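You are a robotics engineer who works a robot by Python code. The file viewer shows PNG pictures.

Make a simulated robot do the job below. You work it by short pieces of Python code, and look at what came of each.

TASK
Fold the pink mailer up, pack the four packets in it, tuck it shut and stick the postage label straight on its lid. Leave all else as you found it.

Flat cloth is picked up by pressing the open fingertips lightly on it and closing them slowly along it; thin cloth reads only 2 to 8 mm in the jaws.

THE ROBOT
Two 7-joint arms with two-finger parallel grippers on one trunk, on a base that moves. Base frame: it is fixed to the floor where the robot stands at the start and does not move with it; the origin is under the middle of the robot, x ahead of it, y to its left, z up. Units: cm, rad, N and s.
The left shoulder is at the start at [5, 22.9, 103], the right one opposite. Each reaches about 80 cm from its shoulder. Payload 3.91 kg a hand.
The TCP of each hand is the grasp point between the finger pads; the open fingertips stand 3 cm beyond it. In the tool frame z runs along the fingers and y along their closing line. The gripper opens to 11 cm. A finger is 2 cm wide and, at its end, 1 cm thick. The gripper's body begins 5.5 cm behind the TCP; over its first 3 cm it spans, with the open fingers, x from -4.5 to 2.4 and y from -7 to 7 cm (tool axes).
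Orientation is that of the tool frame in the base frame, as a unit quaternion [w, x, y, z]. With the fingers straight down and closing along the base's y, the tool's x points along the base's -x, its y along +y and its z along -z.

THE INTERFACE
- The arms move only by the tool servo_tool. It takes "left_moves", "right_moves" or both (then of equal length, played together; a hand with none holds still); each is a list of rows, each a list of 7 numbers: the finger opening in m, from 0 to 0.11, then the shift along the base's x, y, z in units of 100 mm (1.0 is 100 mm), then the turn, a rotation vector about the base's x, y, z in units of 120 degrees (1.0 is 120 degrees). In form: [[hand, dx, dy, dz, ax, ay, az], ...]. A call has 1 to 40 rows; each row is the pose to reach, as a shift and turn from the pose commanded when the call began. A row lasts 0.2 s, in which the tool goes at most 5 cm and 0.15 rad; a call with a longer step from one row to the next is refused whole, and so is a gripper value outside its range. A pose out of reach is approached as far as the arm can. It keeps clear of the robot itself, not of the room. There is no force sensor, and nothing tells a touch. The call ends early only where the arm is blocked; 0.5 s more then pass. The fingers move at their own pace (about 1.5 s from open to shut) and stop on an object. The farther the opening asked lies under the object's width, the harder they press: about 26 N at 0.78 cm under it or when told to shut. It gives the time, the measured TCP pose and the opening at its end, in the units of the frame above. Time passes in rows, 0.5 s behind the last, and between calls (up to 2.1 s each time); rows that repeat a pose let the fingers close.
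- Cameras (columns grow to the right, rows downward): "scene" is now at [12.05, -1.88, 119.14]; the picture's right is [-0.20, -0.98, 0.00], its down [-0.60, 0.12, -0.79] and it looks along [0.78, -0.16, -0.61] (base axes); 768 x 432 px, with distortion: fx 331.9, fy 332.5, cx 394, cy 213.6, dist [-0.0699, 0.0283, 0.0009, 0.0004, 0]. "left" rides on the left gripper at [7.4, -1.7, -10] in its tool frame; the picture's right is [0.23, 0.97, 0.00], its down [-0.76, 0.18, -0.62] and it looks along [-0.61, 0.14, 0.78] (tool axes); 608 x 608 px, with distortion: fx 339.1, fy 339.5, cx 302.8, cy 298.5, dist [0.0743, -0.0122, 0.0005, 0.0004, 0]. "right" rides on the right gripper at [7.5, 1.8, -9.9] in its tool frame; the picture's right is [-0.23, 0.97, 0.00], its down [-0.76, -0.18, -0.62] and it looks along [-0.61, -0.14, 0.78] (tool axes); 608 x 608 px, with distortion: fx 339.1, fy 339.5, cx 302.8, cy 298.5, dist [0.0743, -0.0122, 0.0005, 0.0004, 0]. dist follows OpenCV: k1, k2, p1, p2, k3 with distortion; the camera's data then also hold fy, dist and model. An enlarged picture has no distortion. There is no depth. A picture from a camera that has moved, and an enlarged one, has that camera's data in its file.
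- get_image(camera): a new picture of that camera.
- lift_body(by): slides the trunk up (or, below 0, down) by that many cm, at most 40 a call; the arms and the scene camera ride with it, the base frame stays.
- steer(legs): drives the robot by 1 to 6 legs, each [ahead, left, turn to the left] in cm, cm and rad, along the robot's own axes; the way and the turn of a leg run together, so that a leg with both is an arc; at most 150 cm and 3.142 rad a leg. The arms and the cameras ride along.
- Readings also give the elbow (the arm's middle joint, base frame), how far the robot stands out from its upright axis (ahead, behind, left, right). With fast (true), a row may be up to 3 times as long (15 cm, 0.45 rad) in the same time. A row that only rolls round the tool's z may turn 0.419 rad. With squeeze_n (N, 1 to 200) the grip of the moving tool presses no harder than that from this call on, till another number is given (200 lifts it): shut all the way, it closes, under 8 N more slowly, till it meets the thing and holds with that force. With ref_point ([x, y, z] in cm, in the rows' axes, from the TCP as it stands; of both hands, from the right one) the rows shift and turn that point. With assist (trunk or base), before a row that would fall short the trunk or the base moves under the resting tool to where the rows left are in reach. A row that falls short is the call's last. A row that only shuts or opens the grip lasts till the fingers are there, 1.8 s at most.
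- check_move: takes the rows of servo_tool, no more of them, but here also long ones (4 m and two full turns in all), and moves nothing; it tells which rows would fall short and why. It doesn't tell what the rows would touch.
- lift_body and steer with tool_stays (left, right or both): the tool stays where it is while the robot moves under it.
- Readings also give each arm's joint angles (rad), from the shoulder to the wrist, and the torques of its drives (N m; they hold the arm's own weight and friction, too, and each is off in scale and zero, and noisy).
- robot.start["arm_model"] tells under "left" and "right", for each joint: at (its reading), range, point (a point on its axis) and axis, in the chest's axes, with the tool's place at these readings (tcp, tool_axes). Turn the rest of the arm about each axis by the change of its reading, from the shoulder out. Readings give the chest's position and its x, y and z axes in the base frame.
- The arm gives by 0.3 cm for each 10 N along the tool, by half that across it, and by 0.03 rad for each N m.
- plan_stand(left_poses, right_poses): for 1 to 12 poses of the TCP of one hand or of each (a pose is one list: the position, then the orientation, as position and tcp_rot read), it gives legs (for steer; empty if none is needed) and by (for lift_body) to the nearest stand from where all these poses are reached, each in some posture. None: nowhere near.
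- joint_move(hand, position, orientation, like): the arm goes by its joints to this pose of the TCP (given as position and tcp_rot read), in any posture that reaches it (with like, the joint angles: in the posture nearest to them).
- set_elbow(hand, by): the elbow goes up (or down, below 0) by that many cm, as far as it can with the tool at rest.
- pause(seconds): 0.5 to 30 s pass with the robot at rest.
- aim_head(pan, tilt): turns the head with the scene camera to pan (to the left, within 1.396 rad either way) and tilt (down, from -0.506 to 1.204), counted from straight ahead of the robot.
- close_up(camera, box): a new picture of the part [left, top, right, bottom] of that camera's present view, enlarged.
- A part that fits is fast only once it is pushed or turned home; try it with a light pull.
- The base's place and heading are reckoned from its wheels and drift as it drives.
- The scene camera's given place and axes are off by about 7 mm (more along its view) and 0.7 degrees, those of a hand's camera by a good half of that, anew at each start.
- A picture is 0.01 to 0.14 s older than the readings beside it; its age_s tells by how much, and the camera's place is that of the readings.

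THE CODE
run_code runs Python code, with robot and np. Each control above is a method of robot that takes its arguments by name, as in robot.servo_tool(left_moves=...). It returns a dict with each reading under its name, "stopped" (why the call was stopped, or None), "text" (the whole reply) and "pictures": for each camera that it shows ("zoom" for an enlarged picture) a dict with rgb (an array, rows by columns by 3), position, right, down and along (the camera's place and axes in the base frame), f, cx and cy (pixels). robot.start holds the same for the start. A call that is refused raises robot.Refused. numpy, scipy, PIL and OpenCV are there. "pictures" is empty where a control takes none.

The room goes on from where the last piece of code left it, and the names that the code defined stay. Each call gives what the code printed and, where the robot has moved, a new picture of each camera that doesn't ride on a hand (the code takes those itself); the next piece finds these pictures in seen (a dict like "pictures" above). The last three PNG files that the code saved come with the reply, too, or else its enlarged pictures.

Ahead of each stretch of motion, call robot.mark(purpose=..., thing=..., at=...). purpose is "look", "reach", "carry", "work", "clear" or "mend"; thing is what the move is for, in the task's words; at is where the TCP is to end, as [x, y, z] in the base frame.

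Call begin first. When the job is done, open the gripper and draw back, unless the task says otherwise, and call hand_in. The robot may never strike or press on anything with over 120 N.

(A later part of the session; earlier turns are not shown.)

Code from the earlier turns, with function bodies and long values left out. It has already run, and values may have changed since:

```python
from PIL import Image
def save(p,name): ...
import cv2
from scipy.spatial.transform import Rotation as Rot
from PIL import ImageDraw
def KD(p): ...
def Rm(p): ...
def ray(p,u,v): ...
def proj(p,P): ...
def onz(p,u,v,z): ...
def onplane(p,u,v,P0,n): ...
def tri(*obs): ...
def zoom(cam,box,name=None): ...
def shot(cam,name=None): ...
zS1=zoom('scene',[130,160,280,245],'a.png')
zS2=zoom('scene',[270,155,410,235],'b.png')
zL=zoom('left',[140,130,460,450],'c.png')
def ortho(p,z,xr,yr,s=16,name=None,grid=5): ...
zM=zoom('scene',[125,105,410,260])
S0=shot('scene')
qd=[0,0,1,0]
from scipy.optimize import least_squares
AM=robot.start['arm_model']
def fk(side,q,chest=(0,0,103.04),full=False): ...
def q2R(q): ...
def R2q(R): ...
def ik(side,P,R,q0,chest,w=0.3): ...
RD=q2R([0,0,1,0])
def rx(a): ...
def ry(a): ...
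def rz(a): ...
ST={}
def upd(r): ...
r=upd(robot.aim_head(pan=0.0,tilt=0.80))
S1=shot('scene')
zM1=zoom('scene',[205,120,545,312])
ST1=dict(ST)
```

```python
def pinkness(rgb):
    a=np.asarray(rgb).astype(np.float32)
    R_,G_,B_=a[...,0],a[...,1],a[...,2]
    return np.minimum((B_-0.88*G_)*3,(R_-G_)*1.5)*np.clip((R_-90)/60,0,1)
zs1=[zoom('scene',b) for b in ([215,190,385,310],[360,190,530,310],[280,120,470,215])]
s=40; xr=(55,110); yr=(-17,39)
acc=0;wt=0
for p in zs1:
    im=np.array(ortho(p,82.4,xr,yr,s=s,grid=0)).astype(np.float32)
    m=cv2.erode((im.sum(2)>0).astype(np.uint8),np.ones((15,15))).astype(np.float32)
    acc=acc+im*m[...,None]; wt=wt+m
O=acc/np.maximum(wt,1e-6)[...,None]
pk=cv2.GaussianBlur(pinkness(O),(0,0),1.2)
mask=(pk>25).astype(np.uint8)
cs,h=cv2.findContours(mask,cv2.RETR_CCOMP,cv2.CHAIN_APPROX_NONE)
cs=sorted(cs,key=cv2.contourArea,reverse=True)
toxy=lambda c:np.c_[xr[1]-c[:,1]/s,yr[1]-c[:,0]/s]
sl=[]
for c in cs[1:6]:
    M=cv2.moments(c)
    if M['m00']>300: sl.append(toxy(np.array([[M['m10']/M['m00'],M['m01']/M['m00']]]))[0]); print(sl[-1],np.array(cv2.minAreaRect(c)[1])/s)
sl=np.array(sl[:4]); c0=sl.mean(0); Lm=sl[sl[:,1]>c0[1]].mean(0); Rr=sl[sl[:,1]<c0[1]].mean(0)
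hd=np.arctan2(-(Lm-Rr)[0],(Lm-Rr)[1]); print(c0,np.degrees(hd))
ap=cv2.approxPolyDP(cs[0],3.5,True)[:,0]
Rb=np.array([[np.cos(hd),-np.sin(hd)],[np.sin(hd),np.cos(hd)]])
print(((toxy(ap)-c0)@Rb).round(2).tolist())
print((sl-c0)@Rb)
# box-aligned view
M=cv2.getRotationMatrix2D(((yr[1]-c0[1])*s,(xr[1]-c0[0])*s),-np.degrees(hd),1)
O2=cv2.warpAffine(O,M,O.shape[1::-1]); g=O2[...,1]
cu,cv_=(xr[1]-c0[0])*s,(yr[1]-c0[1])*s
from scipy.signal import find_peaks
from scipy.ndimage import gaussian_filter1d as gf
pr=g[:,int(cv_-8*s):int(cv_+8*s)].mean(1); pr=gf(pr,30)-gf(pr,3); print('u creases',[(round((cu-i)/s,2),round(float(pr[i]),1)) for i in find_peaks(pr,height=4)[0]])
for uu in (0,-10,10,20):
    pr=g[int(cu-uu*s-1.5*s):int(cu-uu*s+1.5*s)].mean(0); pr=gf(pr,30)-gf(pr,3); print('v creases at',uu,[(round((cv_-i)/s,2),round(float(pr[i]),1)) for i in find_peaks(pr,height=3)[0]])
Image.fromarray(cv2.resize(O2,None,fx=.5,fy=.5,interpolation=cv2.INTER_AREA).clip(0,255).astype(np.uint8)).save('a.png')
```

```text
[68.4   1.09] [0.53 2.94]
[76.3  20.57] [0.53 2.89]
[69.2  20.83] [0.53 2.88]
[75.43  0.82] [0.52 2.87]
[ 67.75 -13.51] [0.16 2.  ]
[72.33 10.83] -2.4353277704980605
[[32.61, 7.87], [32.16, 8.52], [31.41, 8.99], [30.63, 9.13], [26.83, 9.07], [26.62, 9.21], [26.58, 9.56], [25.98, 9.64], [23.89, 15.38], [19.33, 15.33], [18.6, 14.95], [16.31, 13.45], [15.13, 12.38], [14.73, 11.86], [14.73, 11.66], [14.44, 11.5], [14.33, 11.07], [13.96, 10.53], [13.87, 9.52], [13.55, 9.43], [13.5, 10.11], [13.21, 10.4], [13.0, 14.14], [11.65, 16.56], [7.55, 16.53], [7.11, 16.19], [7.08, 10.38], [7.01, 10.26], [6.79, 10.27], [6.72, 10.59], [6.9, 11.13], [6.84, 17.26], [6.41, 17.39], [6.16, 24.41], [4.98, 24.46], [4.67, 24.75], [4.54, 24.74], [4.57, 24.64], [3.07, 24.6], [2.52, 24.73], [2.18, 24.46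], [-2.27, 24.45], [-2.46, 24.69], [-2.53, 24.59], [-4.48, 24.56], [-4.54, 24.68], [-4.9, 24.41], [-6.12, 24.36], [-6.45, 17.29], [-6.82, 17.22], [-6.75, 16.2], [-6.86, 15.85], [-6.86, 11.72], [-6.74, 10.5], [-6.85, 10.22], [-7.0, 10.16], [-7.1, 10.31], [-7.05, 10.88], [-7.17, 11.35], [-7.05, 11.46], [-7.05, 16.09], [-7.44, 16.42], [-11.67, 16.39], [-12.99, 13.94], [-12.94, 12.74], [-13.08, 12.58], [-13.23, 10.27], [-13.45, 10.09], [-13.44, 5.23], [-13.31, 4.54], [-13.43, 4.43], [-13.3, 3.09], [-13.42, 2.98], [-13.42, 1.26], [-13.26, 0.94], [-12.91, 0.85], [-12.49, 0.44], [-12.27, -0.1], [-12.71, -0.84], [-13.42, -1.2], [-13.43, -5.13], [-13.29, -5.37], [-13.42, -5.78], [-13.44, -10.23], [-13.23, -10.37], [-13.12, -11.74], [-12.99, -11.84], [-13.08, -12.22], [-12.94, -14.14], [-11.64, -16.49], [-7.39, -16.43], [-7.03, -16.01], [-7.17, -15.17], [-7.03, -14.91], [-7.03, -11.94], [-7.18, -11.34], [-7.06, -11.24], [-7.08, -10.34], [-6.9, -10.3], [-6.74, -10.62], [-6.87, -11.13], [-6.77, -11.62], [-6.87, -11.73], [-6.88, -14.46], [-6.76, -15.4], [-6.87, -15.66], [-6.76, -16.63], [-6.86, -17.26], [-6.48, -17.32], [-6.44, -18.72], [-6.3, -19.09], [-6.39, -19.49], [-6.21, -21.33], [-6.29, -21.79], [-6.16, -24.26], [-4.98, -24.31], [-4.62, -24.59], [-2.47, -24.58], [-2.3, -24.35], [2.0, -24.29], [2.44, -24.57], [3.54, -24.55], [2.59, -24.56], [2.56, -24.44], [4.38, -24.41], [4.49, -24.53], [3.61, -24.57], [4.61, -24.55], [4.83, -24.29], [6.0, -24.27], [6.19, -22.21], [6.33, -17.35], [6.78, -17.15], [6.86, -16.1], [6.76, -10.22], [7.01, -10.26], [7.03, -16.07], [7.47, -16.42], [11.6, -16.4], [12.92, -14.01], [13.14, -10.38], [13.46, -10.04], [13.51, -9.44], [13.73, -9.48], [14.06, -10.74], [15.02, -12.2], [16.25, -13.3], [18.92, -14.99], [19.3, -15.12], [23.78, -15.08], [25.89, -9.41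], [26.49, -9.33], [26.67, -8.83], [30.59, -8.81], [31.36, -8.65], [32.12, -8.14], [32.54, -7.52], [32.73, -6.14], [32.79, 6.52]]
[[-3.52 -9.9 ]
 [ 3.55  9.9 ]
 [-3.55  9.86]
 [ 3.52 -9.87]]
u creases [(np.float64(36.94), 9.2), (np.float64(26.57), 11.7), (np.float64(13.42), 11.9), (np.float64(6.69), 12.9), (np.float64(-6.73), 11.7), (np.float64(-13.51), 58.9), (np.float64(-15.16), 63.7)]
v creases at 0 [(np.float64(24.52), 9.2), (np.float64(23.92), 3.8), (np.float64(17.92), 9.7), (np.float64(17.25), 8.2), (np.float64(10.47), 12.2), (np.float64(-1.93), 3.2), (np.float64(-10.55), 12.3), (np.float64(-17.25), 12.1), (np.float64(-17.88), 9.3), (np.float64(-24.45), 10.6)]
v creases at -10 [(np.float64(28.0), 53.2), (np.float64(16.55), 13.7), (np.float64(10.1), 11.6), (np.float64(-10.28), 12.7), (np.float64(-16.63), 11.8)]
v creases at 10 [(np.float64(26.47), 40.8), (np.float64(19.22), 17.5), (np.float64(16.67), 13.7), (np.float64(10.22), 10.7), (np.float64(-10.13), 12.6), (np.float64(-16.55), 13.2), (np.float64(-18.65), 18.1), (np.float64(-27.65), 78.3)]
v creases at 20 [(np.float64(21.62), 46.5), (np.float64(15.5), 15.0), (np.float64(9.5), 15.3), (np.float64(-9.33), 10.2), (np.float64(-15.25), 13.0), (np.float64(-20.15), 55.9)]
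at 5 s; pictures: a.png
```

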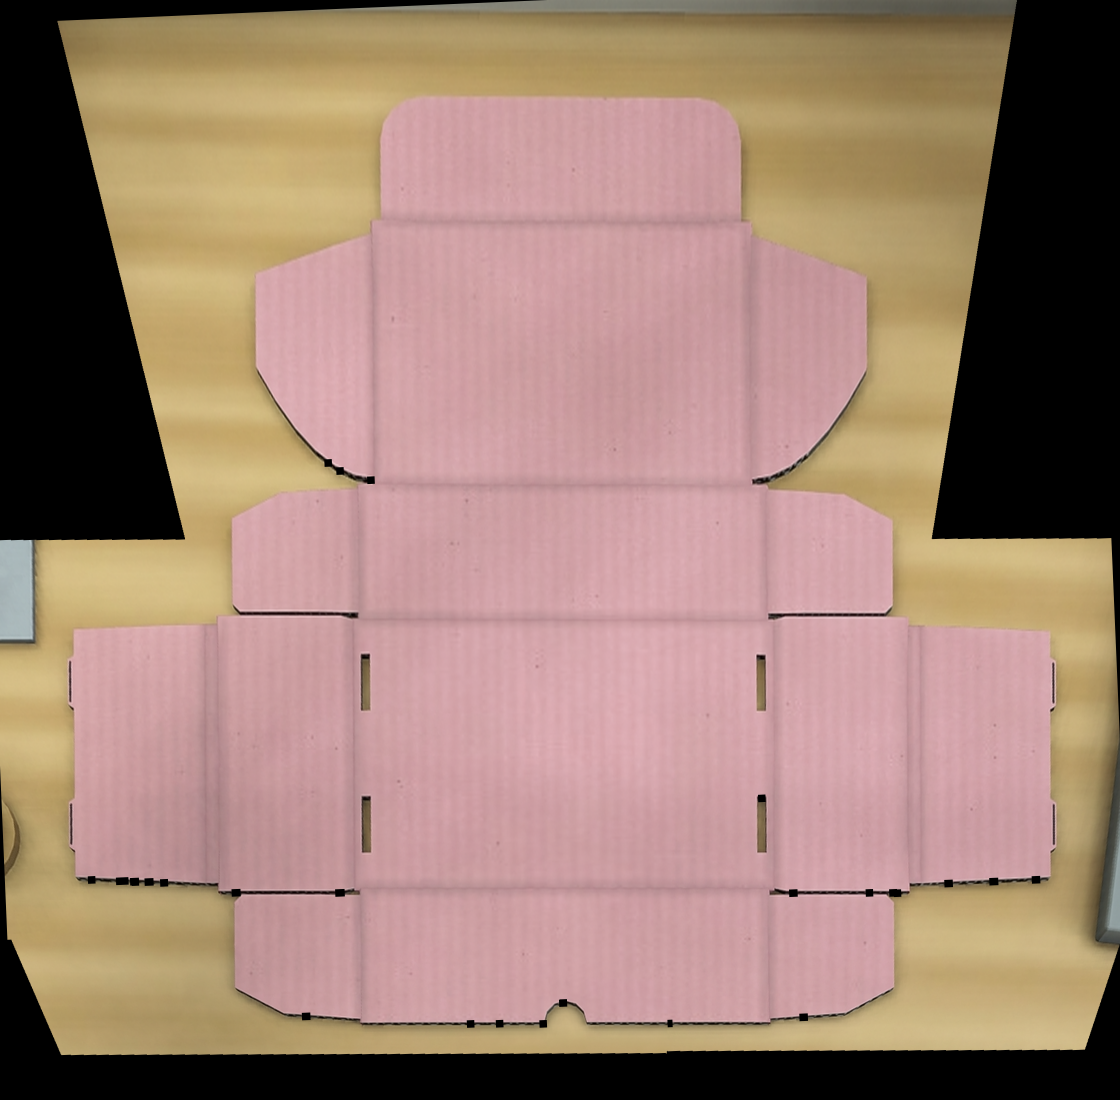

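```python
def tool(side,st=None):
    st=st or ST; return np.array(st[side+'_position'],float),q2R(st[side+'_tcp_rot']),st[side+'_width']
def padc(side,st=None):
    P,R,w=tool(side,st); return np.array([P+R@np.array([a,b*w/2,3.0]) for b in(-1,1) for a in(1,-1)])
def mark_pts(p,P,col=(255,0,0),im=None):
    im=im or Image.fromarray(np.asarray(p['rgb']).astype(np.uint8)); d=ImageDraw.Draw(im)
    for u,v in proj(p,P): d.ellipse([u-2,v-2,u+2,v+2],outline=col)
    return im
def tile(ims,name,cols=2):
    w=max(i.size[0] for i in ims);h=max(i.size[1] for i in ims); rows=-(-len(ims)//cols)
    T=Image.new('RGB',(w*cols,h*rows))
    for k,i in enumerate(ims): T.paste(i,((k%cols)*w,(k//cols)*h))
    T.save(name)
zLa=zoom('left',[95,170,195,270]); zLb=zoom('left',[400,235,500,335]); zRa=zoom('right',[115,225,215,325]); zRb=zoom('right',[405,160,505,260])
tile([mark_pts(z,padc(s)) for z,s in((zLa,'left'),(zLb,'left'),(zRa,'right'),(zRb,'right'))],'a.png')
zSa=zoom('scene',[250,0,400,80]); zSb=zoom('scene',[640,100,768,172])
tile([mark_pts(zSa,padc('left')),mark_pts(zSb,padc('right'))],'b.png',1)
for z,s in((zLa,'left'),(zLb,'left'),(zRa,'right'),(zRb,'right'),(zSa,'left'),(zSb,'right')): print(proj(z,padc(s)).round(0).tolist())
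zL1=[zoom('left',b) for b in([0,0,300,300],[240,0,540,300])]; zR1=[zoom('right',[368,20,608,260])]
zR1t=zoom('right',[160,125,400,365]); zR1l=zoom('right',[20,230,200,410]); zS1t=zoom('scene',[505,160,768,300])
```

```text
[[487.0, 151.0], [486.0, 419.0], [2055.0, 487.0], [1938.0, 704.0]]
[[-1349.0, -239.0], [-1350.0, 27.0], [210.0, 95.0], [93.0, 311.0]]
[[334.0, 218.0], [452.0, 430.0], [1895.0, -111.0], [1897.0, 151.0]]
[[-1422.0, 609.0], [-1303.0, 823.0], [151.0, 278.0], [153.0, 542.0]]
[[650.0, 330.0], [653.0, 298.0], [178.0, 330.0], [198.0, 297.0]]
[[1052.0, 386.0], [937.0, 310.0], [331.0, 386.0], [249.0, 309.0]]
at 5 s; pictures: a.png, b.png
```

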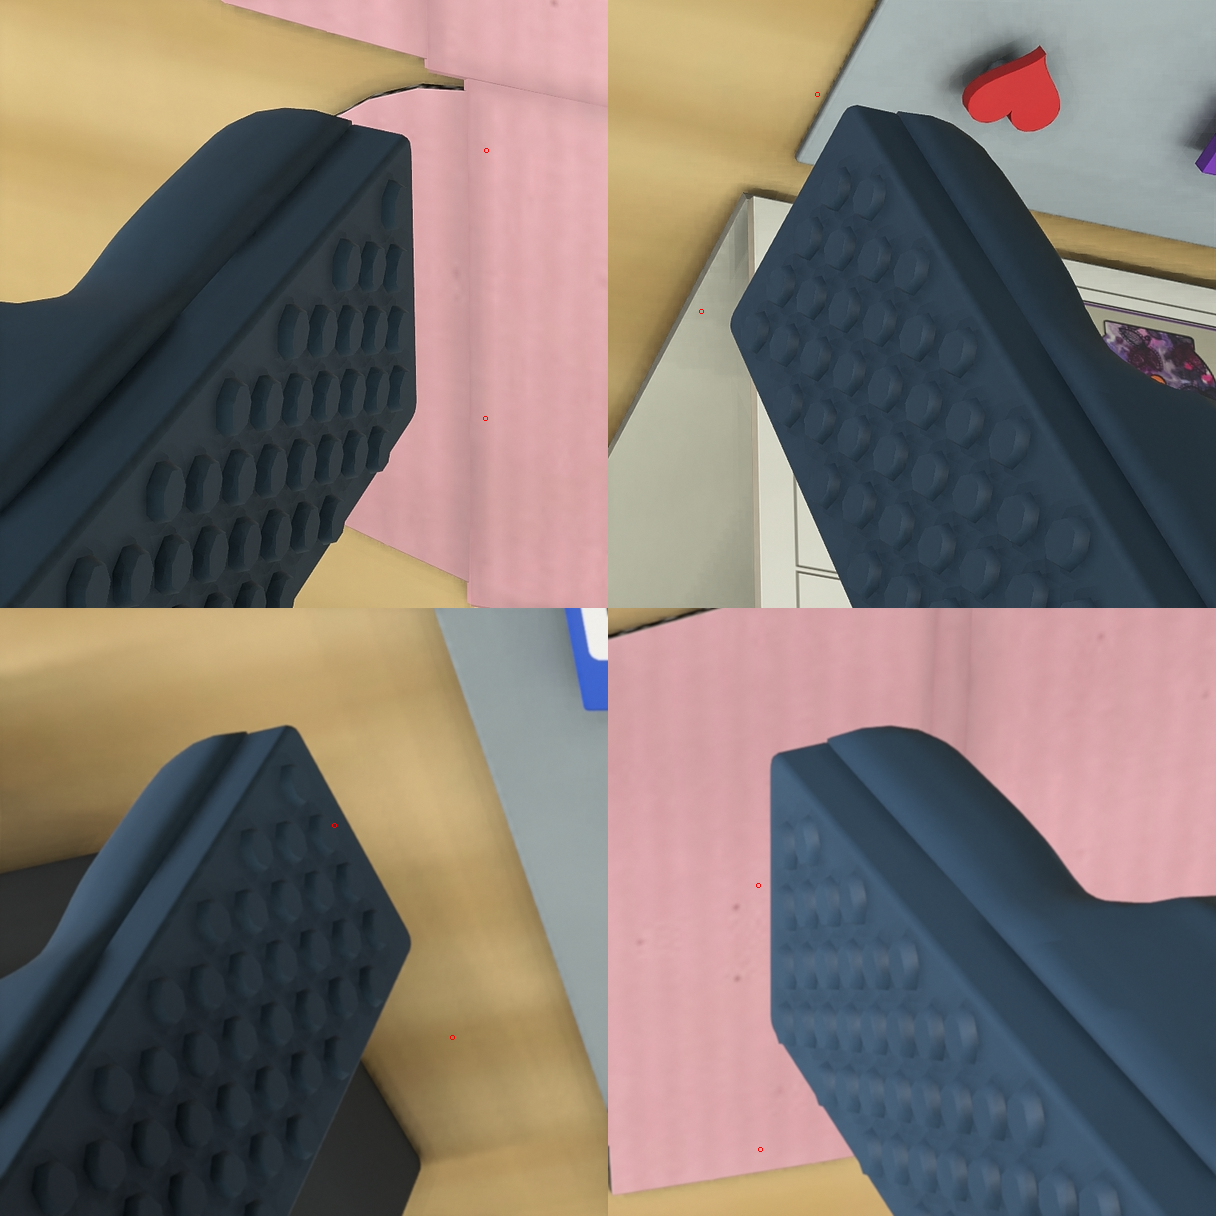

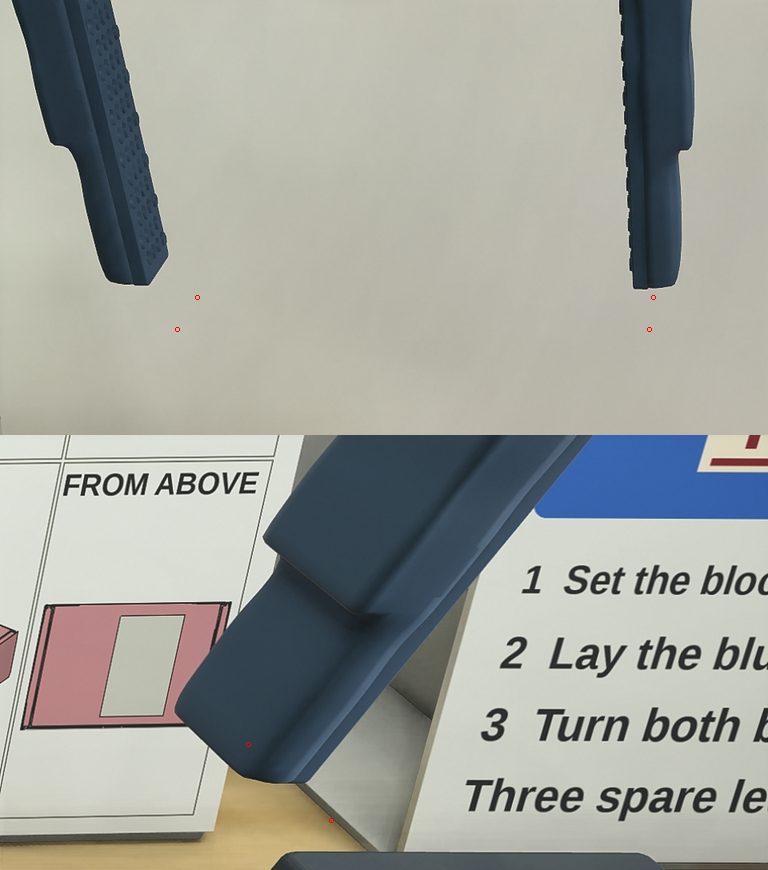

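```python
from scipy.ndimage import map_coordinates
ST0={k:v for k,v in robot.start.items() if k not in('pictures','text')}
zSa0=dict(zoom('scene',[150,70,320,140])); 
for k in('position','right','down','along'): zSa0[k]=S0[k]
def corr(p,c):
    q=dict(p); R=Rm(p); U,_,Vt=np.linalg.svd(R); R=U@Vt
    q['position']=np.array(p['position'])+R.T@c[:3]; R2=Rot.from_rotvec(c[3:]).as_matrix()@R
    q['right'],q['down'],q['along']=R2; return q
# free edges of the flat blank (right half mirrored), outward normal is found from order
half=[((-13.43,1.6),(-13.43,9.8)),((-13.18,10.7),(-12.97,13.8)),((-12.85,14.3),(-11.75,16.3)),((-11.4,16.45),(-7.6,16.45)),
((-6.43,17.8),(-6.15,24.0)),((-1.9,24.35),(1.9,24.35)),((6.15,24.0),(6.43,17.8)),((7.6,16.45),(11.4,16.45)),((11.75,16.3),(12.85,14.3)),
((19.6,15.23),(23.6,15.23)),((24.0,14.85),(25.8,9.9)),((27.0,8.95),(30.3,8.95)),((32.7,6.0),(32.7,0.2))]
E=[]
for a,b in half:
    for sg in(1,-1):
        A=np.array([a[0],a[1]*sg]);B=np.array([b[0],b[1]*sg]); t=(B-A)/np.linalg.norm(B-A); n=np.array([-t[1],t[0]])*sg
        for f in np.linspace(0,1,max(3,int(np.linalg.norm(B-A)/0.7))): E.append((A+f*(B-A),n,len(E)*0+half.index((a,b))))
EP=np.array([e[0] for e in E]);EN=np.array([e[1] for e in E]);EI=np.array([e[2] for e in E])
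def b2w(P2,pose,z,sc=1):
    h=pose[2];R=np.array([[np.cos(h),-np.sin(h)],[np.sin(h),np.cos(h)]]); xy=sc*P2@R.T+pose[:2]; return np.c_[xy,np.full(len(xy),z)]
def find_edges(p,pose,z,sc=1,rng=1.0):
    pk=cv2.GaussianBlur(pinkness(p['rgb']),(0,0),0.8); H,W=pk.shape; ts=np.linspace(-rng,rng,81); out=[]
    for i in range(len(EP)):
        uv=proj(p,b2w(EP[i]+ts[:,None]*EN[i],pose,z,sc))
        if uv.min()<2 or uv[:,0].max()>W-3 or uv[:,1].max()>H-3: continue
        v=map_coordinates(pk,[uv[:,1],uv[:,0]],order=1); hi=np.median(v[:8]); 
        rgbo=np.asarray(p['rgb'])[int(uv[-1,1]),int(uv[-1,0])].astype(int)
        if hi<35 or v[-1]>10 or rgbo[0]<110: continue
        th=hi*0.45; j=np.argmax(v<th)
        if j<4: continue
        f=(v[j-1]-th)/(v[j-1]-v[j]); out.append((i,uv[j-1]+f*(uv[j]-uv[j-1])))
    return out
views=[('s',0,zS1),('s',0,zS2),('s',0,zM),('l',0,zL)]+[('s',1,z) for z in zs1]+[('l',1,z) for z in zL1]+[('r',1,z) for z in zR1]
pads=[('l',zLa,'left',ST1,[(0,411,137),(1,415,413)]),('l',zLb,'left',ST1,[(2,244,104),(3,122,325)]),('r',zRa,'right',ST1,[(0,290,116),(1,413,335)]),('r',zRb,'right',ST1,[(2,164,145),(3,164,420)]),
('s',zSa,'left',ST1,[(0,633,289),(2,150,286),(3,168,259)]),('s',zSb,'right',ST1,[(2,305,348)]),('s',zSa0,'left',ST0,[(0,646,309),(2,209,341),(3,228,316)])]
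x0=np.r_[np.zeros(18),71.6,10.6,-0.042,72.33,10.83,-0.0425,82.4,1.0,0,0,0,np.zeros(13)]
def unpack(x): return dict(s=x[0:6],l=x[6:12],r=x[12:18]),[x[18:21],x[21:24]],x[24],x[25],x[26:29],x[29:]
def resid(x,obs):
    C,po,z,sc,dp,de=unpack(x); out=[]
    for (c,k,p),o in zip(views,obs):
        if not o: continue
        q=corr(p,C[c]); I=np.array([a for a,_ in o]); UV=np.array([b for _,b in o])
        d=np.c_[(UV[:,0]-q['cx'])/q['f'],(UV[:,1]-q['cy'])/q['f'],np.ones(len(UV))]@Rm(q); W=q['position']+d*((z-q['position'][2])/d[:,2])[:,None]
        h=po[k][2];R=np.array([[np.cos(h),-np.sin(h)],[np.sin(h),np.cos(h)]]); B=(W[:,:2]-po[k][:2])@R/sc
        out.append((((B-EP[I])*EN[I]).sum(1)-de[EI[I]])/0.12)
    for c,p,side,st,l in pads:
        q=corr(p,C[c]); P,R,w=tool(side,st); pc=np.array([P+R@np.array([a*(1+dp[0]),b*(w/2+dp[1]),3.0+dp[2]]) for b in(-1,1) for a in(1,-1)]); uv=proj(q,pc)
        for i,u,v in l: out.append((uv[i]-[u,v])/(3.0 if c!='s' else 3.5))
    out+=[C['s']/np.r_[.5,.5,.8,.012,.012,.012],C['l']/np.r_[.3,.3,.4,.007,.007,.007],C['r']/np.r_[.3,.3,.4,.007,.007,.007],dp/[.05,.1,.05],de/0.05,(po[0]-po[1])/[.7,.7,.01]]
    return np.concatenate(out)
x=x0.copy()
for it,rg in enumerate((1.3,0.7,0.5)):
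    C,po,z,sc,dp,de=unpack(x); obs=[find_edges(corr(p,C[c]),po[k],z,sc,rg) for c,k,p in views]
    so=least_squares(resid,x,args=(obs,),loss='soft_l1',x_scale='jac'); x=so.x
    print([len(o) for o in obs],np.sqrt(np.mean(so.fun**2)))
C,po,z,sc,dp,de=unpack(x); sd=np.sqrt(np.diag(np.linalg.inv(so.jac.T@so.jac)))
np.set_printoptions(precision=3)
print(C,po,z,sc,dp,de,sep='\n'); print('sd',sd[:26]); print(so.fun[-(18+3+13+3)-30:-(18+3+13+3)])
```

```text
[53, 44, 152, 56, 53, 52, 64, 24, 43, 12] 0.4992188350604588
[53, 49, 152, 61, 53, 52, 64, 23, 45, 35] 0.2892705697803936
[53, 51, 152, 63, 53, 52, 65, 23, 45, 37] 0.2768917280959103
{'s': array([ 0.414,  0.598,  0.284,  0.003, -0.004,  0.005]), 'l': array([ 0.147, -0.132,  0.595,  0.002,  0.002,  0.   ]), 'r': array([-0.018,  0.791,  0.187, -0.001, -0.008, -0.004])}
[array([73.088, 10.434, -0.033]), array([73.134, 10.224, -0.037])]
80.27905186378848
1.0296148297284122
[-0.013  0.127 -0.015]
[-0.027  0.003 -0.     0.026 -0.011  0.036 -0.003  0.032  0.016 -0.009 -0.027 -0.005 -0.022]
sd [0.085 0.06  0.061 0.001 0.001 0.001 0.03  0.041 0.071 0.001 0.002 0.001 0.043 0.047 0.078 0.002 0.002 0.002 0.102 0.064 0.002 0.063 0.042 0.001 0.108 0.002]
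[-0.077 -0.161  0.563  0.24  -0.169 -0.16  -0.271 -0.319  0.262 -0.094 -0.359  0.17  -0.109  0.083  0.057 -0.073  0.577  0.728 -0.842  0.543 -0.056 -0.616
 -0.617 -0.15   0.677 -0.888 -0.388 -1.102 -0.112 -2.285]
at 5 s; pictures: 051_zoom.png
```

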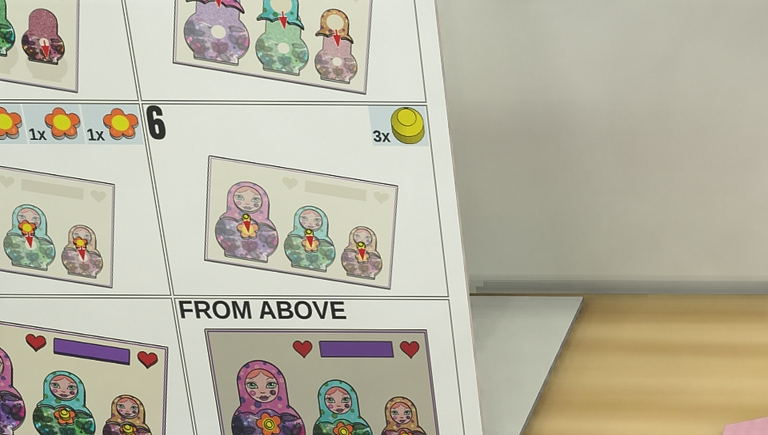

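```python
CAL={'scene':C['s'].copy(),'left':C['l'].copy(),'right':C['r'].copy()}
def cz(cam,box,name=None): return corr(zoom(cam,box,name),CAL[cam])
def cs_(cam,name=None): return corr(shot(cam,name),CAL[cam])
SC=1.0296; ZT=80.0; TH=0.3
BOX=np.array([73.13,10.22,-0.037])
U0,V0,HW,VE,LID,VL,HO,RIM,HI=6.91,10.81,6.92,10.5,13.53,9.70,6.95,0.67,6.64
def Rbox(b=None): b=BOX if b is None else b; return rz(np.degrees(b[2]))
def W(p,b=None):
    b=BOX if b is None else b; return np.array(p,float)@Rbox(b).T+[b[0],b[1],ZT]
def B(p,b=None):
    b=BOX if b is None else b; return (np.array(p,float)-[b[0],b[1],ZT])@Rbox(b)
def hinge(T,p,ax,deg):
    R=Rot.from_rotvec(np.array(ax,float)*np.radians(deg)).as_matrix(); p=np.array([p[0],p[1],TH/2]); M=np.eye(4); M[:3,:3]=R; M[:3,3]=p-R@p; return T@M
NAMES=['F','Bk','lid','tuck','eFL','eFR','eBL','eBR','fL','fR','oL','rL','iL','oR','rR','iR']
ANG={k:0. for k in NAMES}
def frames(A):
    I=np.eye(4);T={'base':I}
    T['F']=hinge(I,(-U0,0),(0,1,0),A['F']); T['Bk']=hinge(I,(U0,0),(0,-1,0),A['Bk'])
    T['lid']=hinge(T['Bk'],(U0+HW,0),(0,-1,0),A['lid']); T['tuck']=hinge(T['lid'],(U0+HW+LID,0),(0,-1,0),A['tuck'])
    for n,s in(('L',1),('R',-1)):
        T['eF'+n]=hinge(T['F'],(0,s*VE),(s,0,0),A['eF'+n]); T['eB'+n]=hinge(T['Bk'],(0,s*VE),(s,0,0),A['eB'+n]); T['f'+n]=hinge(T['lid'],(0,s*VL),(s,0,0),A['f'+n])
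        T['o'+n]=hinge(I,(0,s*V0),(s,0,0),A['o'+n]); T['r'+n]=hinge(T['o'+n],(0,s*(V0+HO)),(s,0,0),A['r'+n]); T['i'+n]=hinge(T['r'+n],(0,s*(V0+HO+RIM)),(s,0,0),A['i'+n])
    return T
POLY={'base':[(-U0,-V0),(-U0,V0),(U0,V0),(U0,-V0)],'F':[(-U0,-VE),(-U0-HW,-VE),(-U0-HW,-1.2),(-12.65,0),(-U0-HW,1.2),(-U0-HW,VE),(-U0,VE)],'Bk':[(U0,-VE),(U0+HW,-VE),(U0+HW,VE),(U0,VE)],
'lid':[(13.83,-VL),(27.36,-VL),(27.36,VL),(13.83,VL)],'tuck':[(27.36,-9.2),(31.6,-9.2),(33.1,-8.55),(33.67,-7.1),(33.67,7.1),(33.1,8.55),(31.6,9.2),(27.36,9.2)]}
for n,s in(('L',1),('R',-1)):
    for w,g in(('F',-1),('B',1)): POLY['e'+w+n]=[(g*a,s*b) for a,b in((7.26,VE),(7.26,16.55),(7.65,16.94),(11.98,16.94),(13.33,14.5),(13.58,VE))]
    POLY['f'+n]=[(a,s*b) for a,b in((14.15,VL),(14.45,10.95),(15.5,12.65),(16.75,13.77),(19.3,15.4),(19.9,15.68),(24.53,15.68),(26.7,VL))]
    POLY['o'+n]=[(a,s*b) for a,b in((-7.05,V0),(-7.05,17.76),(7.05,17.76),(7.05,V0))]
    POLY['r'+n]=[(a,s*b) for a,b in((-6.63,17.76),(-6.6,18.43),(6.6,18.43),(6.63,17.76))]
    POLY['i'+n]=[(a,s*b) for a,b in((-6.6,18.43),(-6.32,25.07),(-5.05,25.07),(-4.75,25.36),(-2.55,25.36),(-2.3,25.07),(2.3,25.07),(2.55,25.36),(4.75,25.36),(5.05,25.07),(6.32,25.07),(6.6,18.43))]
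def pt(name,uv,A=None,w=TH/2,b=None,world=True):
    T=frames(A or ANG)[name]; uv=np.atleast_2d(uv); p=(np.c_[uv,np.full(len(uv),w),np.ones(len(uv))]@T.T)[:,:3]
    return W(p,b) if world else p
def overlay(p,A=None,b=None,name=None,only=None,col=(0,60,255),w=TH/2):
    im=Image.fromarray(np.asarray(p['rgb']).astype(np.uint8)); d=ImageDraw.Draw(im)
    for k,pl in POLY.items():
        if only and k not in only: continue
        P=pt(k,pl+[pl[0]],A,w,b)
        for a_,b_ in zip(P[:-1],P[1:]):
            S=np.linspace(a_,b_,8); c=(S-p['position'])@Rm(p).T; S=S[(c[:,2]>1)&(np.hypot(c[:,0],c[:,1])<1.5*c[:,2])]
            if len(S)>1: d.line([tuple(x) for x in proj(p,S)],fill=col)
    if name: im.save(name)
    return im
S1c=corr(S1,CAL['scene'])
ortho(cz('scene',[130,120,720,340]),80.0,(50,112),(-50,52),s=12,name='a.png')
overlay(corr(zM1,CAL['scene']),name='b.png',w=TH)
```

```text
at 5 s; pictures: a.png, b.png
```

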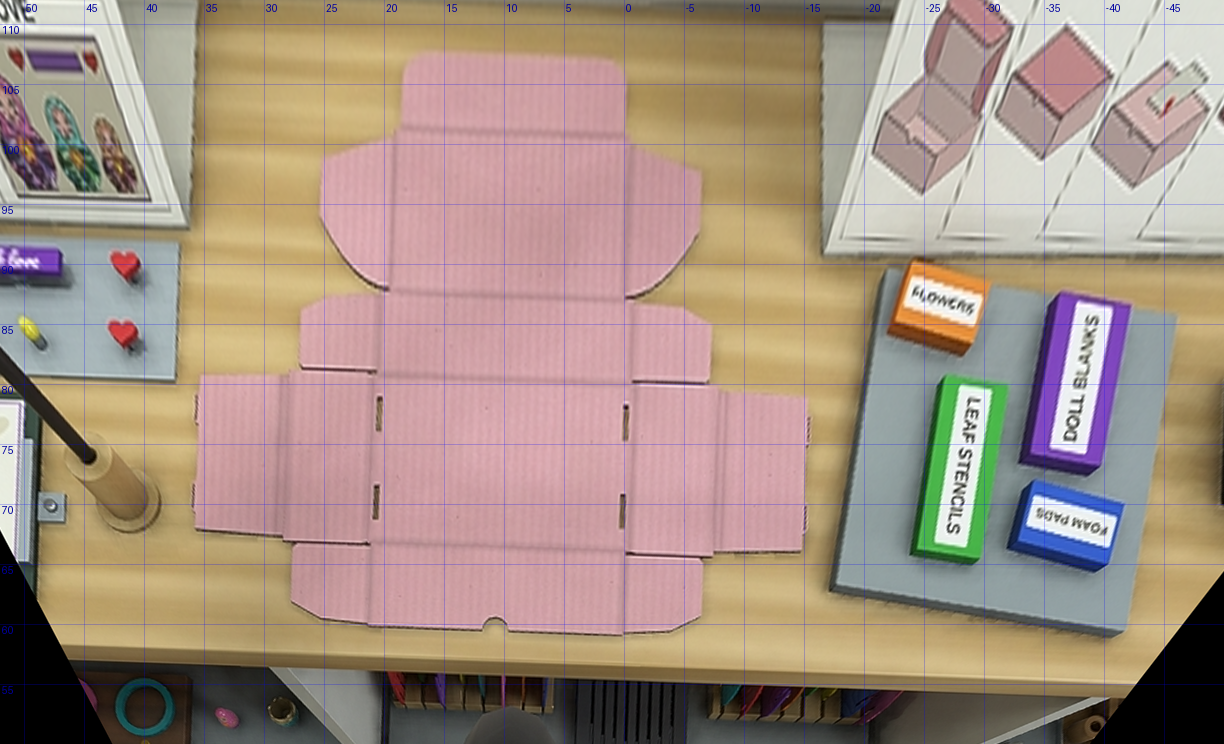

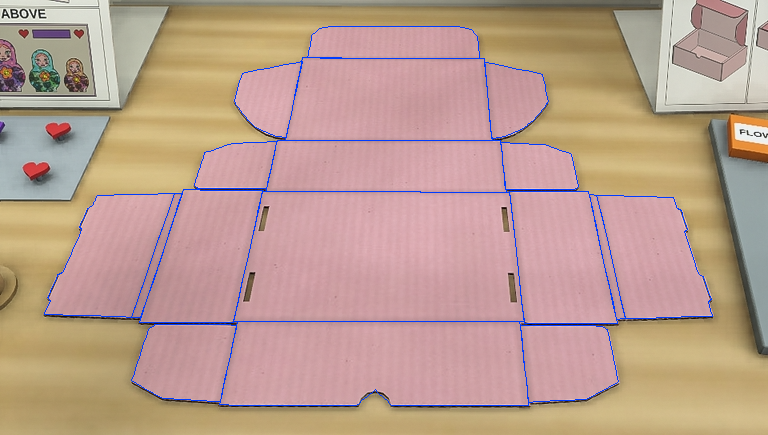

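```python
from scipy.spatial.transform import Slerp
from scipy.interpolate import PchipInterpolator
CMD={s:[*tool(s)] for s in('left','right')}
for s in CMD: CMD[s][2]=11.0
def rvec(R): return Rot.from_matrix(R).as_rotvec()
def sample(start,wps,vmax=3.5,wmax=0.12,n=None,smooth=True,ease=True):
    # wps: list of (P,R,width); returns evenly timed poses along a smooth path
    K=[start]+[(np.array(p,float),R,w) for p,R,w in wps]
    d=np.array([max(np.linalg.norm(b[0]-a[0])/vmax,np.linalg.norm(rvec(b[1]@a[1].T))/wmax,1e-3) for a,b in zip(K[:-1],K[1:])]); T=np.r_[0,np.cumsum(d)]
    Ps=np.array([k[0] for k in K]); f=PchipInterpolator(T,Ps) if smooth and len(K)>2 else (lambda t:np.array([np.interp(t,T,Ps[:,i]) for i in range(3)]).T)
    sl=Slerp(T,Rot.from_matrix([k[1] for k in K])); n=n or int(np.ceil(T[-1]*(1.15 if ease else 1)))
    n=max(n,1); s=np.arange(1,n+1)/n
    if ease and n>3: s=s-0.45*np.sin(2*np.pi*s)/(2*np.pi)
    t=np.clip(s*T[-1],0,T[-1]); ws=[k[2] for k in K]
    return [(np.array(f(ti)),sl(ti).as_matrix(),ws[min(max(np.searchsorted(T,ti-1e-9),1),len(K)-1)]) for ti in t]
def rows(side,poses):
    P0,R0,_=CMD[side]
    return [[float(np.clip(w/100,0,0.11))]+[float(a) for a in (P-P0)/10]+[float(a) for a in rvec(R@R0.T)/np.radians(120)] for P,R,w in poses]
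def steps(side,poses):
    K=[CMD[side]]+list(poses); return max(np.linalg.norm(b[0]-a[0]) for a,b in zip(K[:-1],K[1:])),max(np.linalg.norm(rvec(b[1]@a[1].T)) for a,b in zip(K[:-1],K[1:]))
def report():
    for s in('left','right'):
        P,R,w=tool(s); print(s,'P',P.round(2),'err',(P-CMD[s][0]).round(2),'rot err',rvec(R@CMD[s][1].T).round(3),'w',w,'\n   q',ST[s+'_joint angles'],'tau',ST[s+'_joint torques'])
    print('t',ST['t'],'chest',ST['chest position'],'stopped',ST['stopped'])
def play(left=None,right=None,quiet=False,**kw):
    n=max(len(left or []),len(right or [])); ps={}
    for s,p in(('left',left),('right',right)):
        if p: ps[s]=list(p)+[p[-1]]*(n-len(p))
    for i in range(0,n,40):
        a={s+'_moves':rows(s,p[i:i+40]) for s,p in ps.items()}
        r=upd(robot.servo_tool(**a,**kw))
        if r['stopped']:
            print('STOPPED',r['text'])
            for s in ps: P,R,_=tool(s); CMD[s]=[P,R,ps[s][i][2]]
            return r
        for s,p in ps.items(): CMD[s]=list(p[min(i+39,n-1)])
    if not quiet: report()
    return r
def chk(left=None,right=None):
    n=max(len(left or []),len(right or [])); a={}
    for s,p in(('left',left),('right',right)):
        if p: a[s+'_moves']=rows(s,list(p)+[p[-1]]*(n-len(p)))
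    print(robot.check_move(**a)['text'])
def Rt(yaw=0,fwd=0,side=0,b=None):
    # fingers down, turned by yaw; then fingers lean forward (+u) by fwd and to the left (+v) by side
    return Rbox(b)@rx(side)@ry(-fwd)@rz(yaw)@RD
def at(Pw,R,w,pt_tool):
    return (np.array(Pw)-R@np.array(pt_tool,float),R,w)
def chestFK(side,q):
    ax=np.array(ST['chest axes']).T; P,T,pts=fk(side,q,(0,0,0),True); c=np.array(ST['chest position']); return ax@P+c,ax@T,pts@ax.T+c
def ikpath(side,poses,q=None,every=1):
    ax=np.array(ST['chest axes']).T; c=np.array(ST['chest position']); q=np.array(q if q is not None else ST[side+'_joint angles'])
    for i,(P,R,w) in enumerate(poses):
        for _ in range(3): q,e,er=ik(side,ax.T@(P-c),ax.T@R,q,np.zeros(3))
        if i%every==0 or i==len(poses)-1: print(i,q.round(2),'err %.2f %.3f'%(e,er),'elbow',chestFK(side,q)[2][3].round(0))
    return q
DR=12.0
BOX2=np.r_[W([-DR,0.2,0])[:2],BOX[2]]
RH=Rt(fwd=35)
hov=at(W([-1.2,5.3,TH+1.2]),RH,7,[1,0,3]); hold=at(W([-1.2,5.3,TH]),RH,7,[1,0,3]); hold2=at(W([-1.2,5.3,TH],BOX2),RH,7,[1,0,3])
pl=sample(CMD['left'],[hov,hold,hold2]); chk(left=pl); ikpath('left',pl,every=4)
RR=Rt(yaw=90,fwd=-3); print(RR)
def lidpose(th,r,b=BOX2):
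    return at(W([U0+r*np.cos(np.radians(th)),-11.4,r*np.sin(np.radians(th))],b),RR,11,[0,-5.5,3])
pr=[(np.array([78,-3,98.]),RR,11)]+[lidpose(t,19.4) for t in(0,15,30,45,60,75,90,105,120)]
print(pr[1][0]); chk(right=pr); q=ikpath('right',sample(CMD['right'],pr),every=4)
```

```text
every row is in reach
0 [ 1.91  0.29 -1.43  1.2  -1.37  1.88 -2.18] err 0.00 0.000 elbow [ 57.  38. 121.]
4 [ 1.77  0.47 -1.51  1.67 -1.6   1.61 -1.95] err 0.00 0.000 elbow [ 57.  43. 117.]
8 [ 1.5   0.55 -1.76  1.97 -2.3   1.35 -1.57] err 0.00 0.000 elbow [ 57.  45. 108.]
12 [ 1.4   0.56 -1.84  2.17 -2.51  1.45 -1.37] err 0.00 0.000 elbow [ 56.  46. 106.]
14 [ 1.36  0.55 -1.88  2.34 -2.57  1.6  -1.24] err 0.00 0.000 elbow [ 56.  45. 105.]
[[-0.037 -0.998 -0.052]
 [-0.999  0.037  0.002]
 [ 0.     0.052 -0.999]]
[81.684 -1.304 83.284]
right hand would fall short: row 1, 2, 3, 4, 5, 6, 7, 8, 9 (row 1: joint 1, 2 at its end (1 is at the shoulder); short by 9.6 cm and 0.454 rad; another posture of the arm reaches the last pose; with assist the robot looks for a place from which the rows are in reach)
0 [-0.21  2.24  0.51  1.93  2.26 -1.54  0.54] err 0.00 0.000 elbow [ 32. -38. 130.]
4 [-0.42  2.4   0.66  1.82  2.32 -1.46  0.34] err 0.00 0.000 elbow [ 37. -34. 132.]
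8 [-0.69  2.57  0.85  1.64  2.3  -1.43  0.06] err 0.00 0.000 elbow [ 44. -30. 131.]
12 [-1.15  2.57  1.32  1.52  1.95 -1.54 -0.27] err 2.59 0.055 elbow [ 51. -30. 121.]
16 [-1.15  2.57  1.06  1.58  1.96 -1.18 -0.71] err 8.49 0.167 elbow [ 51. -30. 121.]
20 [-1.15  2.57  0.99  1.61  1.95 -1.08 -0.71] err 10.32 0.194 elbow [ 51. -30. 121.]
24 [-1.15  2.57  1.29  1.68  1.95 -1.42 -0.53] err 4.45 0.093 elbow [ 51. -30. 121.]
28 [-1.15  2.57  1.43  1.91  1.98 -1.54 -0.27] err 1.14 0.024 elbow [ 51. -30. 122.]
32 [-1.15  2.57  1.46  2.15  1.98 -1.49 -0.04] err 0.08 0.002 elbow [ 51. -30. 122.]
33 [-1.15  2.57  1.45  2.2   1.97 -1.46  0.01] err 0.04 0.001 elbow [ 51. -30. 122.]
at 5 s; pictures: scene
```

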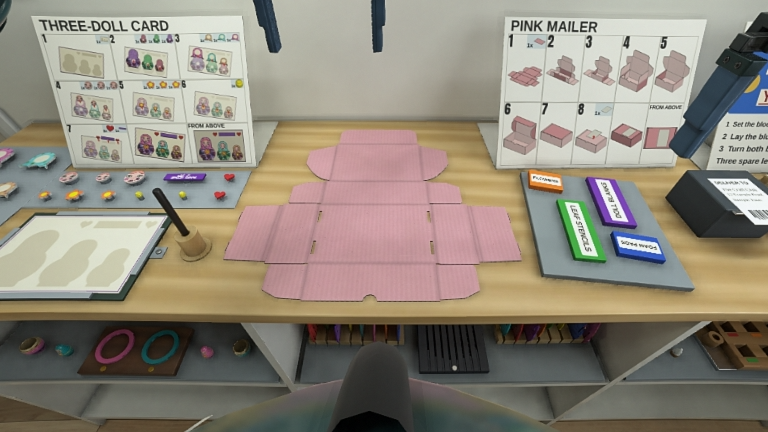

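```python
def iks(side,pose,n=60,seed=0):
    ax=np.array(ST['chest axes']).T; c=np.array(ST['chest position']); rg=np.array(AM[side]['range']); g=np.random.default_rng(seed); out=[]
    for _ in range(n):
        q=g.uniform(rg[:,0],rg[:,1])
        for _ in range(2): q,e,er=ik(side,ax.T@(pose[0]-c),ax.T@pose[1],q,np.zeros(3),w=0.1)
        if e<0.05 and er<0.005: out.append((min((q-rg[:,0]).min(),(rg[:,1]-q).min()),q))
    return sorted(out,key=lambda a:-a[0])
np.set_printoptions(precision=2)
for m,q in iks('right',(np.array([78,-3,98.]),RR))[:16]: print(round(m,2),q,chestFK('right',q)[2][3].round(0))
```

```text
0.52 [ 1.89  0.27 -1.96  1.13  2.02 -1.49 -0.81] [ 56. -22. 120.]
0.49 [ 1.96  0.24 -2.08  1.13 -1.02  1.43  2.3 ] [ 55. -21. 121.]
0.35 [ 2.02  0.2  -2.22  1.13 -0.88  1.36  2.26] [ 55. -20. 123.]
0.25 [ 1.61  0.31 -1.43  1.13  1.58 -1.76 -0.74] [ 57. -23. 112.]
0.19 [ 1.56  0.3  -1.33  1.13 -1.64  1.81  2.4 ] [ 57. -22. 111.]
0.0 [ 2.16  0.05 -2.57  1.13 -0.51  1.23  2.09] [ 53. -16. 127.]
0.0 [ 2.16  0.05 -2.57  1.13 -0.51  1.23  2.09] [ 53. -16. 127.]
0.0 [ 1.38  0.22 -0.97  1.13  1.17 -2.01 -0.79] [ 57. -20. 106.]
0.0 [ 1.38  0.22 -0.97  1.13  1.17 -2.01 -0.79] [ 57. -20. 106.]
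0.0 [ 1.38  0.22 -0.97  1.13  1.17 -2.01 -0.79] [ 57. -20. 106.]
0.0 [ 1.38  0.22 -0.97  1.13 -1.97  2.01  2.35] [ 57. -20. 106.]
0.0 [ 1.38  0.22 -0.97  1.13 -1.97  2.01  2.35] [ 57. -20. 106.]
0.0 [ 1.38  0.22 -0.97  1.13  1.17 -2.01 -0.79] [ 57. -20. 106.]
at 5 s; pictures: none, as the robot has not moved
```

```python
qa=np.array(ST['right_joint angles']); qb=np.array([1.89,0.27,-1.96,1.13,2.02,-1.49,-0.81])
for s in np.linspace(0,1,9):
    P,T,pts=chestFK('right',qa+s*(qb-qa)); print(P.round(0),T[:,2].round(2),pts[3].round(0),pts[5].round(0))
robot.mark(purpose='reach',thing='pink mailer (base)',at=hold[0].tolist())
play(left=sample(CMD['left'],[(hov[0]+[0,0,4],RH,7),hov]))
La=cs_('left'); overlay(La,w=TH,name='a.png')
zS=cz('scene',[250,150,500,290]); im=overlay(zS,w=TH); mark_pts(zS,padc('left'),im=im).save('b.png')
```

```text
[ 57. -25. 111.] [-0. -0. -1.] [ 30. -39. 129.] [ 57. -25. 130.]
[ 57. -32. 110.] [ 0.09  0.23 -0.97] [ 26. -43. 123.] [ 55. -36. 128.]
[ 58. -35. 105.] [ 0.15  0.45 -0.88] [ 26. -45. 116.] [ 55. -43. 122.]
[ 61. -33.  99.] [ 0.13  0.62 -0.77] [ 29. -45. 109.] [ 59. -45. 114.]
[ 66. -27.  95.] [ 0.03  0.72 -0.7 ] [ 35. -43. 105.] [ 65. -40. 108.]
[ 70. -18.  93.] [-0.11  0.71 -0.69] [ 43. -40. 104.] [ 72. -32. 106.]
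[ 72. -10.  93.] [-0.22  0.58 -0.78] [ 50. -35. 107.] [ 77. -21. 108.]
[75. -5. 94.] [-0.22  0.33 -0.92] [ 54. -29. 113.] [ 79. -11. 112.]
[78. -3. 98.] [-0.06 -0.   -1.  ] [ 56. -22. 120.] [ 79.  -3. 117.]
left P [71.24 15.79 84.64] err [0.01 0.2  0.11] rot err [ 0. -0.  0.] w 7.01 
   q [1.534, 0.522, -1.897, 1.969, -2.379, 1.272, -1.464] tau [12.27, -0.91, 7.3, -0.5, -0.46, 0.13, 0.04]
right P [ 56.94 -24.55 111.39] err [-0.01  0.   -0.02] rot err [0. 0. 0.] w 11.01 
   q [-0.155, 2.199, 0.468, 1.958, 2.241, -1.557, 0.581] tau [6.59, 6.47, 4.84, -4.15, 0.11, -0.04, 0.02]
t 7.2 chest [22.6, 9.2, 111.02] stopped None
at 7 s; pictures: scene, a.png, b.png
```

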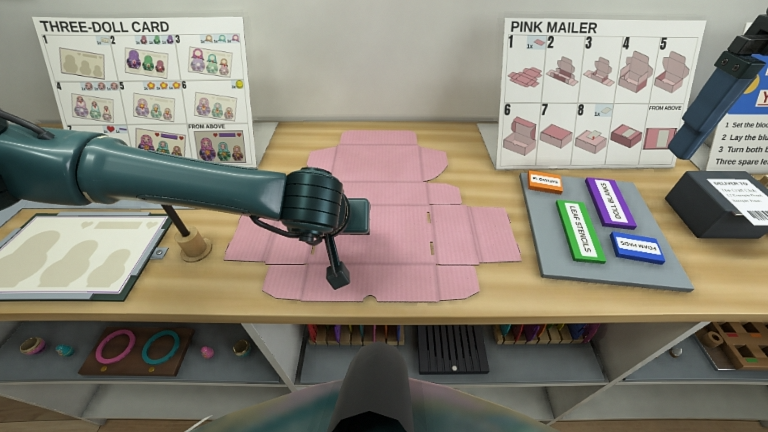

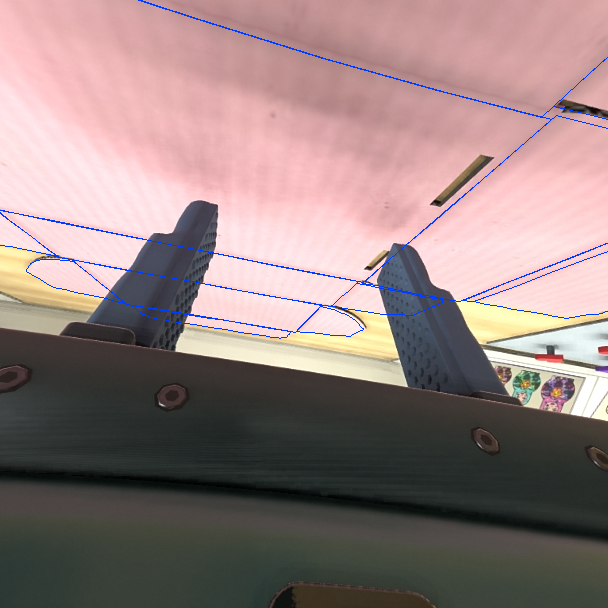

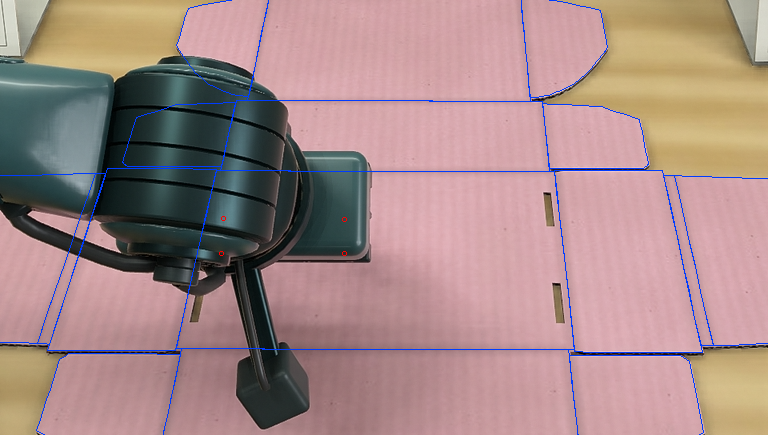

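```python
def jac(side,q=None):
    q=np.array(q if q is not None else ST[side+'_joint angles']); P,T,_=chestFK(side,q); J=np.zeros((6,7))
    for i in range(7):
        d=q.copy(); d[i]+=1e-4; P2,T2,_=chestFK(side,d); J[:3,i]=(P2-P)/1e-4/100; J[3:,i]=rvec(T2@T.T)/1e-4
    return J
def force(side,tau0):
    J=jac(side); dt=np.array(ST[side+'_joint torques'])-tau0; return -np.linalg.lstsq(J[:3].T,dt,rcond=None)[0]
tau0=np.array(ST['left_joint torques'])
p1=(hold[0]+[0,-0.1,-0.35],RH,7)
play(left=sample(CMD['left'],[p1],vmax=0.6))
print('nominal',hold[0],'force on hand',force('left',tau0))
La=cs_('left'); overlay(cz('left',[130,130,500,330]),w=TH,name='a.png')
```

```text
left P [71.27 15.38 83.39] err [ 0.04 -0.11  0.41] rot err [ 0. -0.  0.] w 7.02 
   q [1.508, 0.508, -1.909, 1.948, -2.414, 1.26, -1.45] tau [9.53, -1.09, 4.82, -0.65, -0.13, -0.25, 0.0]
right P [ 56.91 -24.54 111.44] err [-0.04  0.01  0.03] rot err [0. 0. 0.] w 11.01 
   q [-0.155, 2.199, 0.468, 1.957, 2.241, -1.557, 0.581] tau [6.57, 6.58, 4.77, -3.85, 0.04, 0.05, 0.02]
t 8.2 chest [22.56, 9.21, 111.03] stopped None
nominal [71.23 15.59 83.33] force on hand [-0.87  0.83  7.3 ]
at 8 s; pictures: scene, a.png
```

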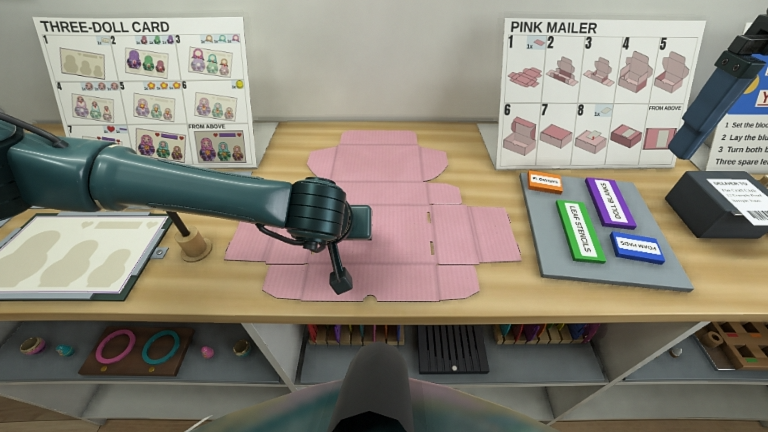

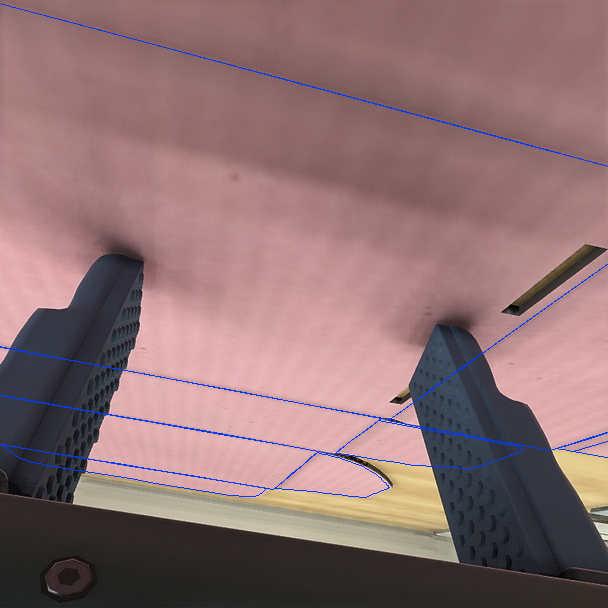

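```python
p2=(CMD['left'][0]+Rbox()@np.array([-DR,0.2,0]),RH,7)
robot.mark(purpose='work',thing='pink mailer (slide it within reach)',at=p2[0].tolist())
play(left=sample(CMD['left'],[p2],vmax=1.5))
print('force on hand',force('left',tau0))
def fit_flat(pics,b,use=None,rngs=(1.2,0.6,0.4)):
    b=np.array(b,float)
    for rg in rngs:
        I=[];Wp=[]
        for p in pics:
            for i,uv in find_edges(p,b,ZT+TH,SC,rg):
                if use is None or EI[i] in use: I.append(i); Wp.append(onz(p,uv[0],uv[1],ZT+TH)[:2])
        I=np.array(I);Wp=np.array(Wp)
        def f(b):
            h=b[2];R=np.array([[np.cos(h),-np.sin(h)],[np.sin(h),np.cos(h)]]); return ((((Wp-b[:2])@R/SC-EP[I])*EN[I]).sum(1)-de[EI[I]])
        so=least_squares(f,b,loss='soft_l1',f_scale=0.06); b=so.x
    print('fit',b.round(3).tolist(),len(I),'pts, median res %.3f'%np.median(abs(so.fun))); return b
zA=cz('scene',[200,140,570,350]); BOX=fit_flat([zA,cz('scene',[380,150,570,370])],BOX2); print(BOX2)
overlay(cs_('scene'),w=TH,name='a.png'); overlay(cs_('left'),w=TH,name='b.png')
```

```text
left P [59.36 16.05 83.37] err [ 0.12 -0.09  0.39] rot err [-0. -0.  0.] w 7.0 
   q [1.445, 0.508, -1.958, 2.323, -2.546, 1.548, -1.171] tau [8.09, -0.98, 4.61, 1.19, 0.07, -0.13, -0.14]
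right P [ 56.94 -24.55 111.42] err [-0.01  0.    0.01] rot err [0. 0. 0.] w 11.01 
   q [-0.155, 2.199, 0.468, 1.957, 2.241, -1.559, 0.581] tau [6.8, 6.71, 4.86, -4.09, 0.06, 0.0, 0.02]
t 10.6 chest [22.59, 9.2, 111.02] stopped None
force on hand [ 6.05 -1.35  6.16]
fit [61.632, 10.385, -0.01] 6 pts, median res 0.098
[61.15 10.86 -0.04]
at 11 s; pictures: scene, a.png, b.png
```

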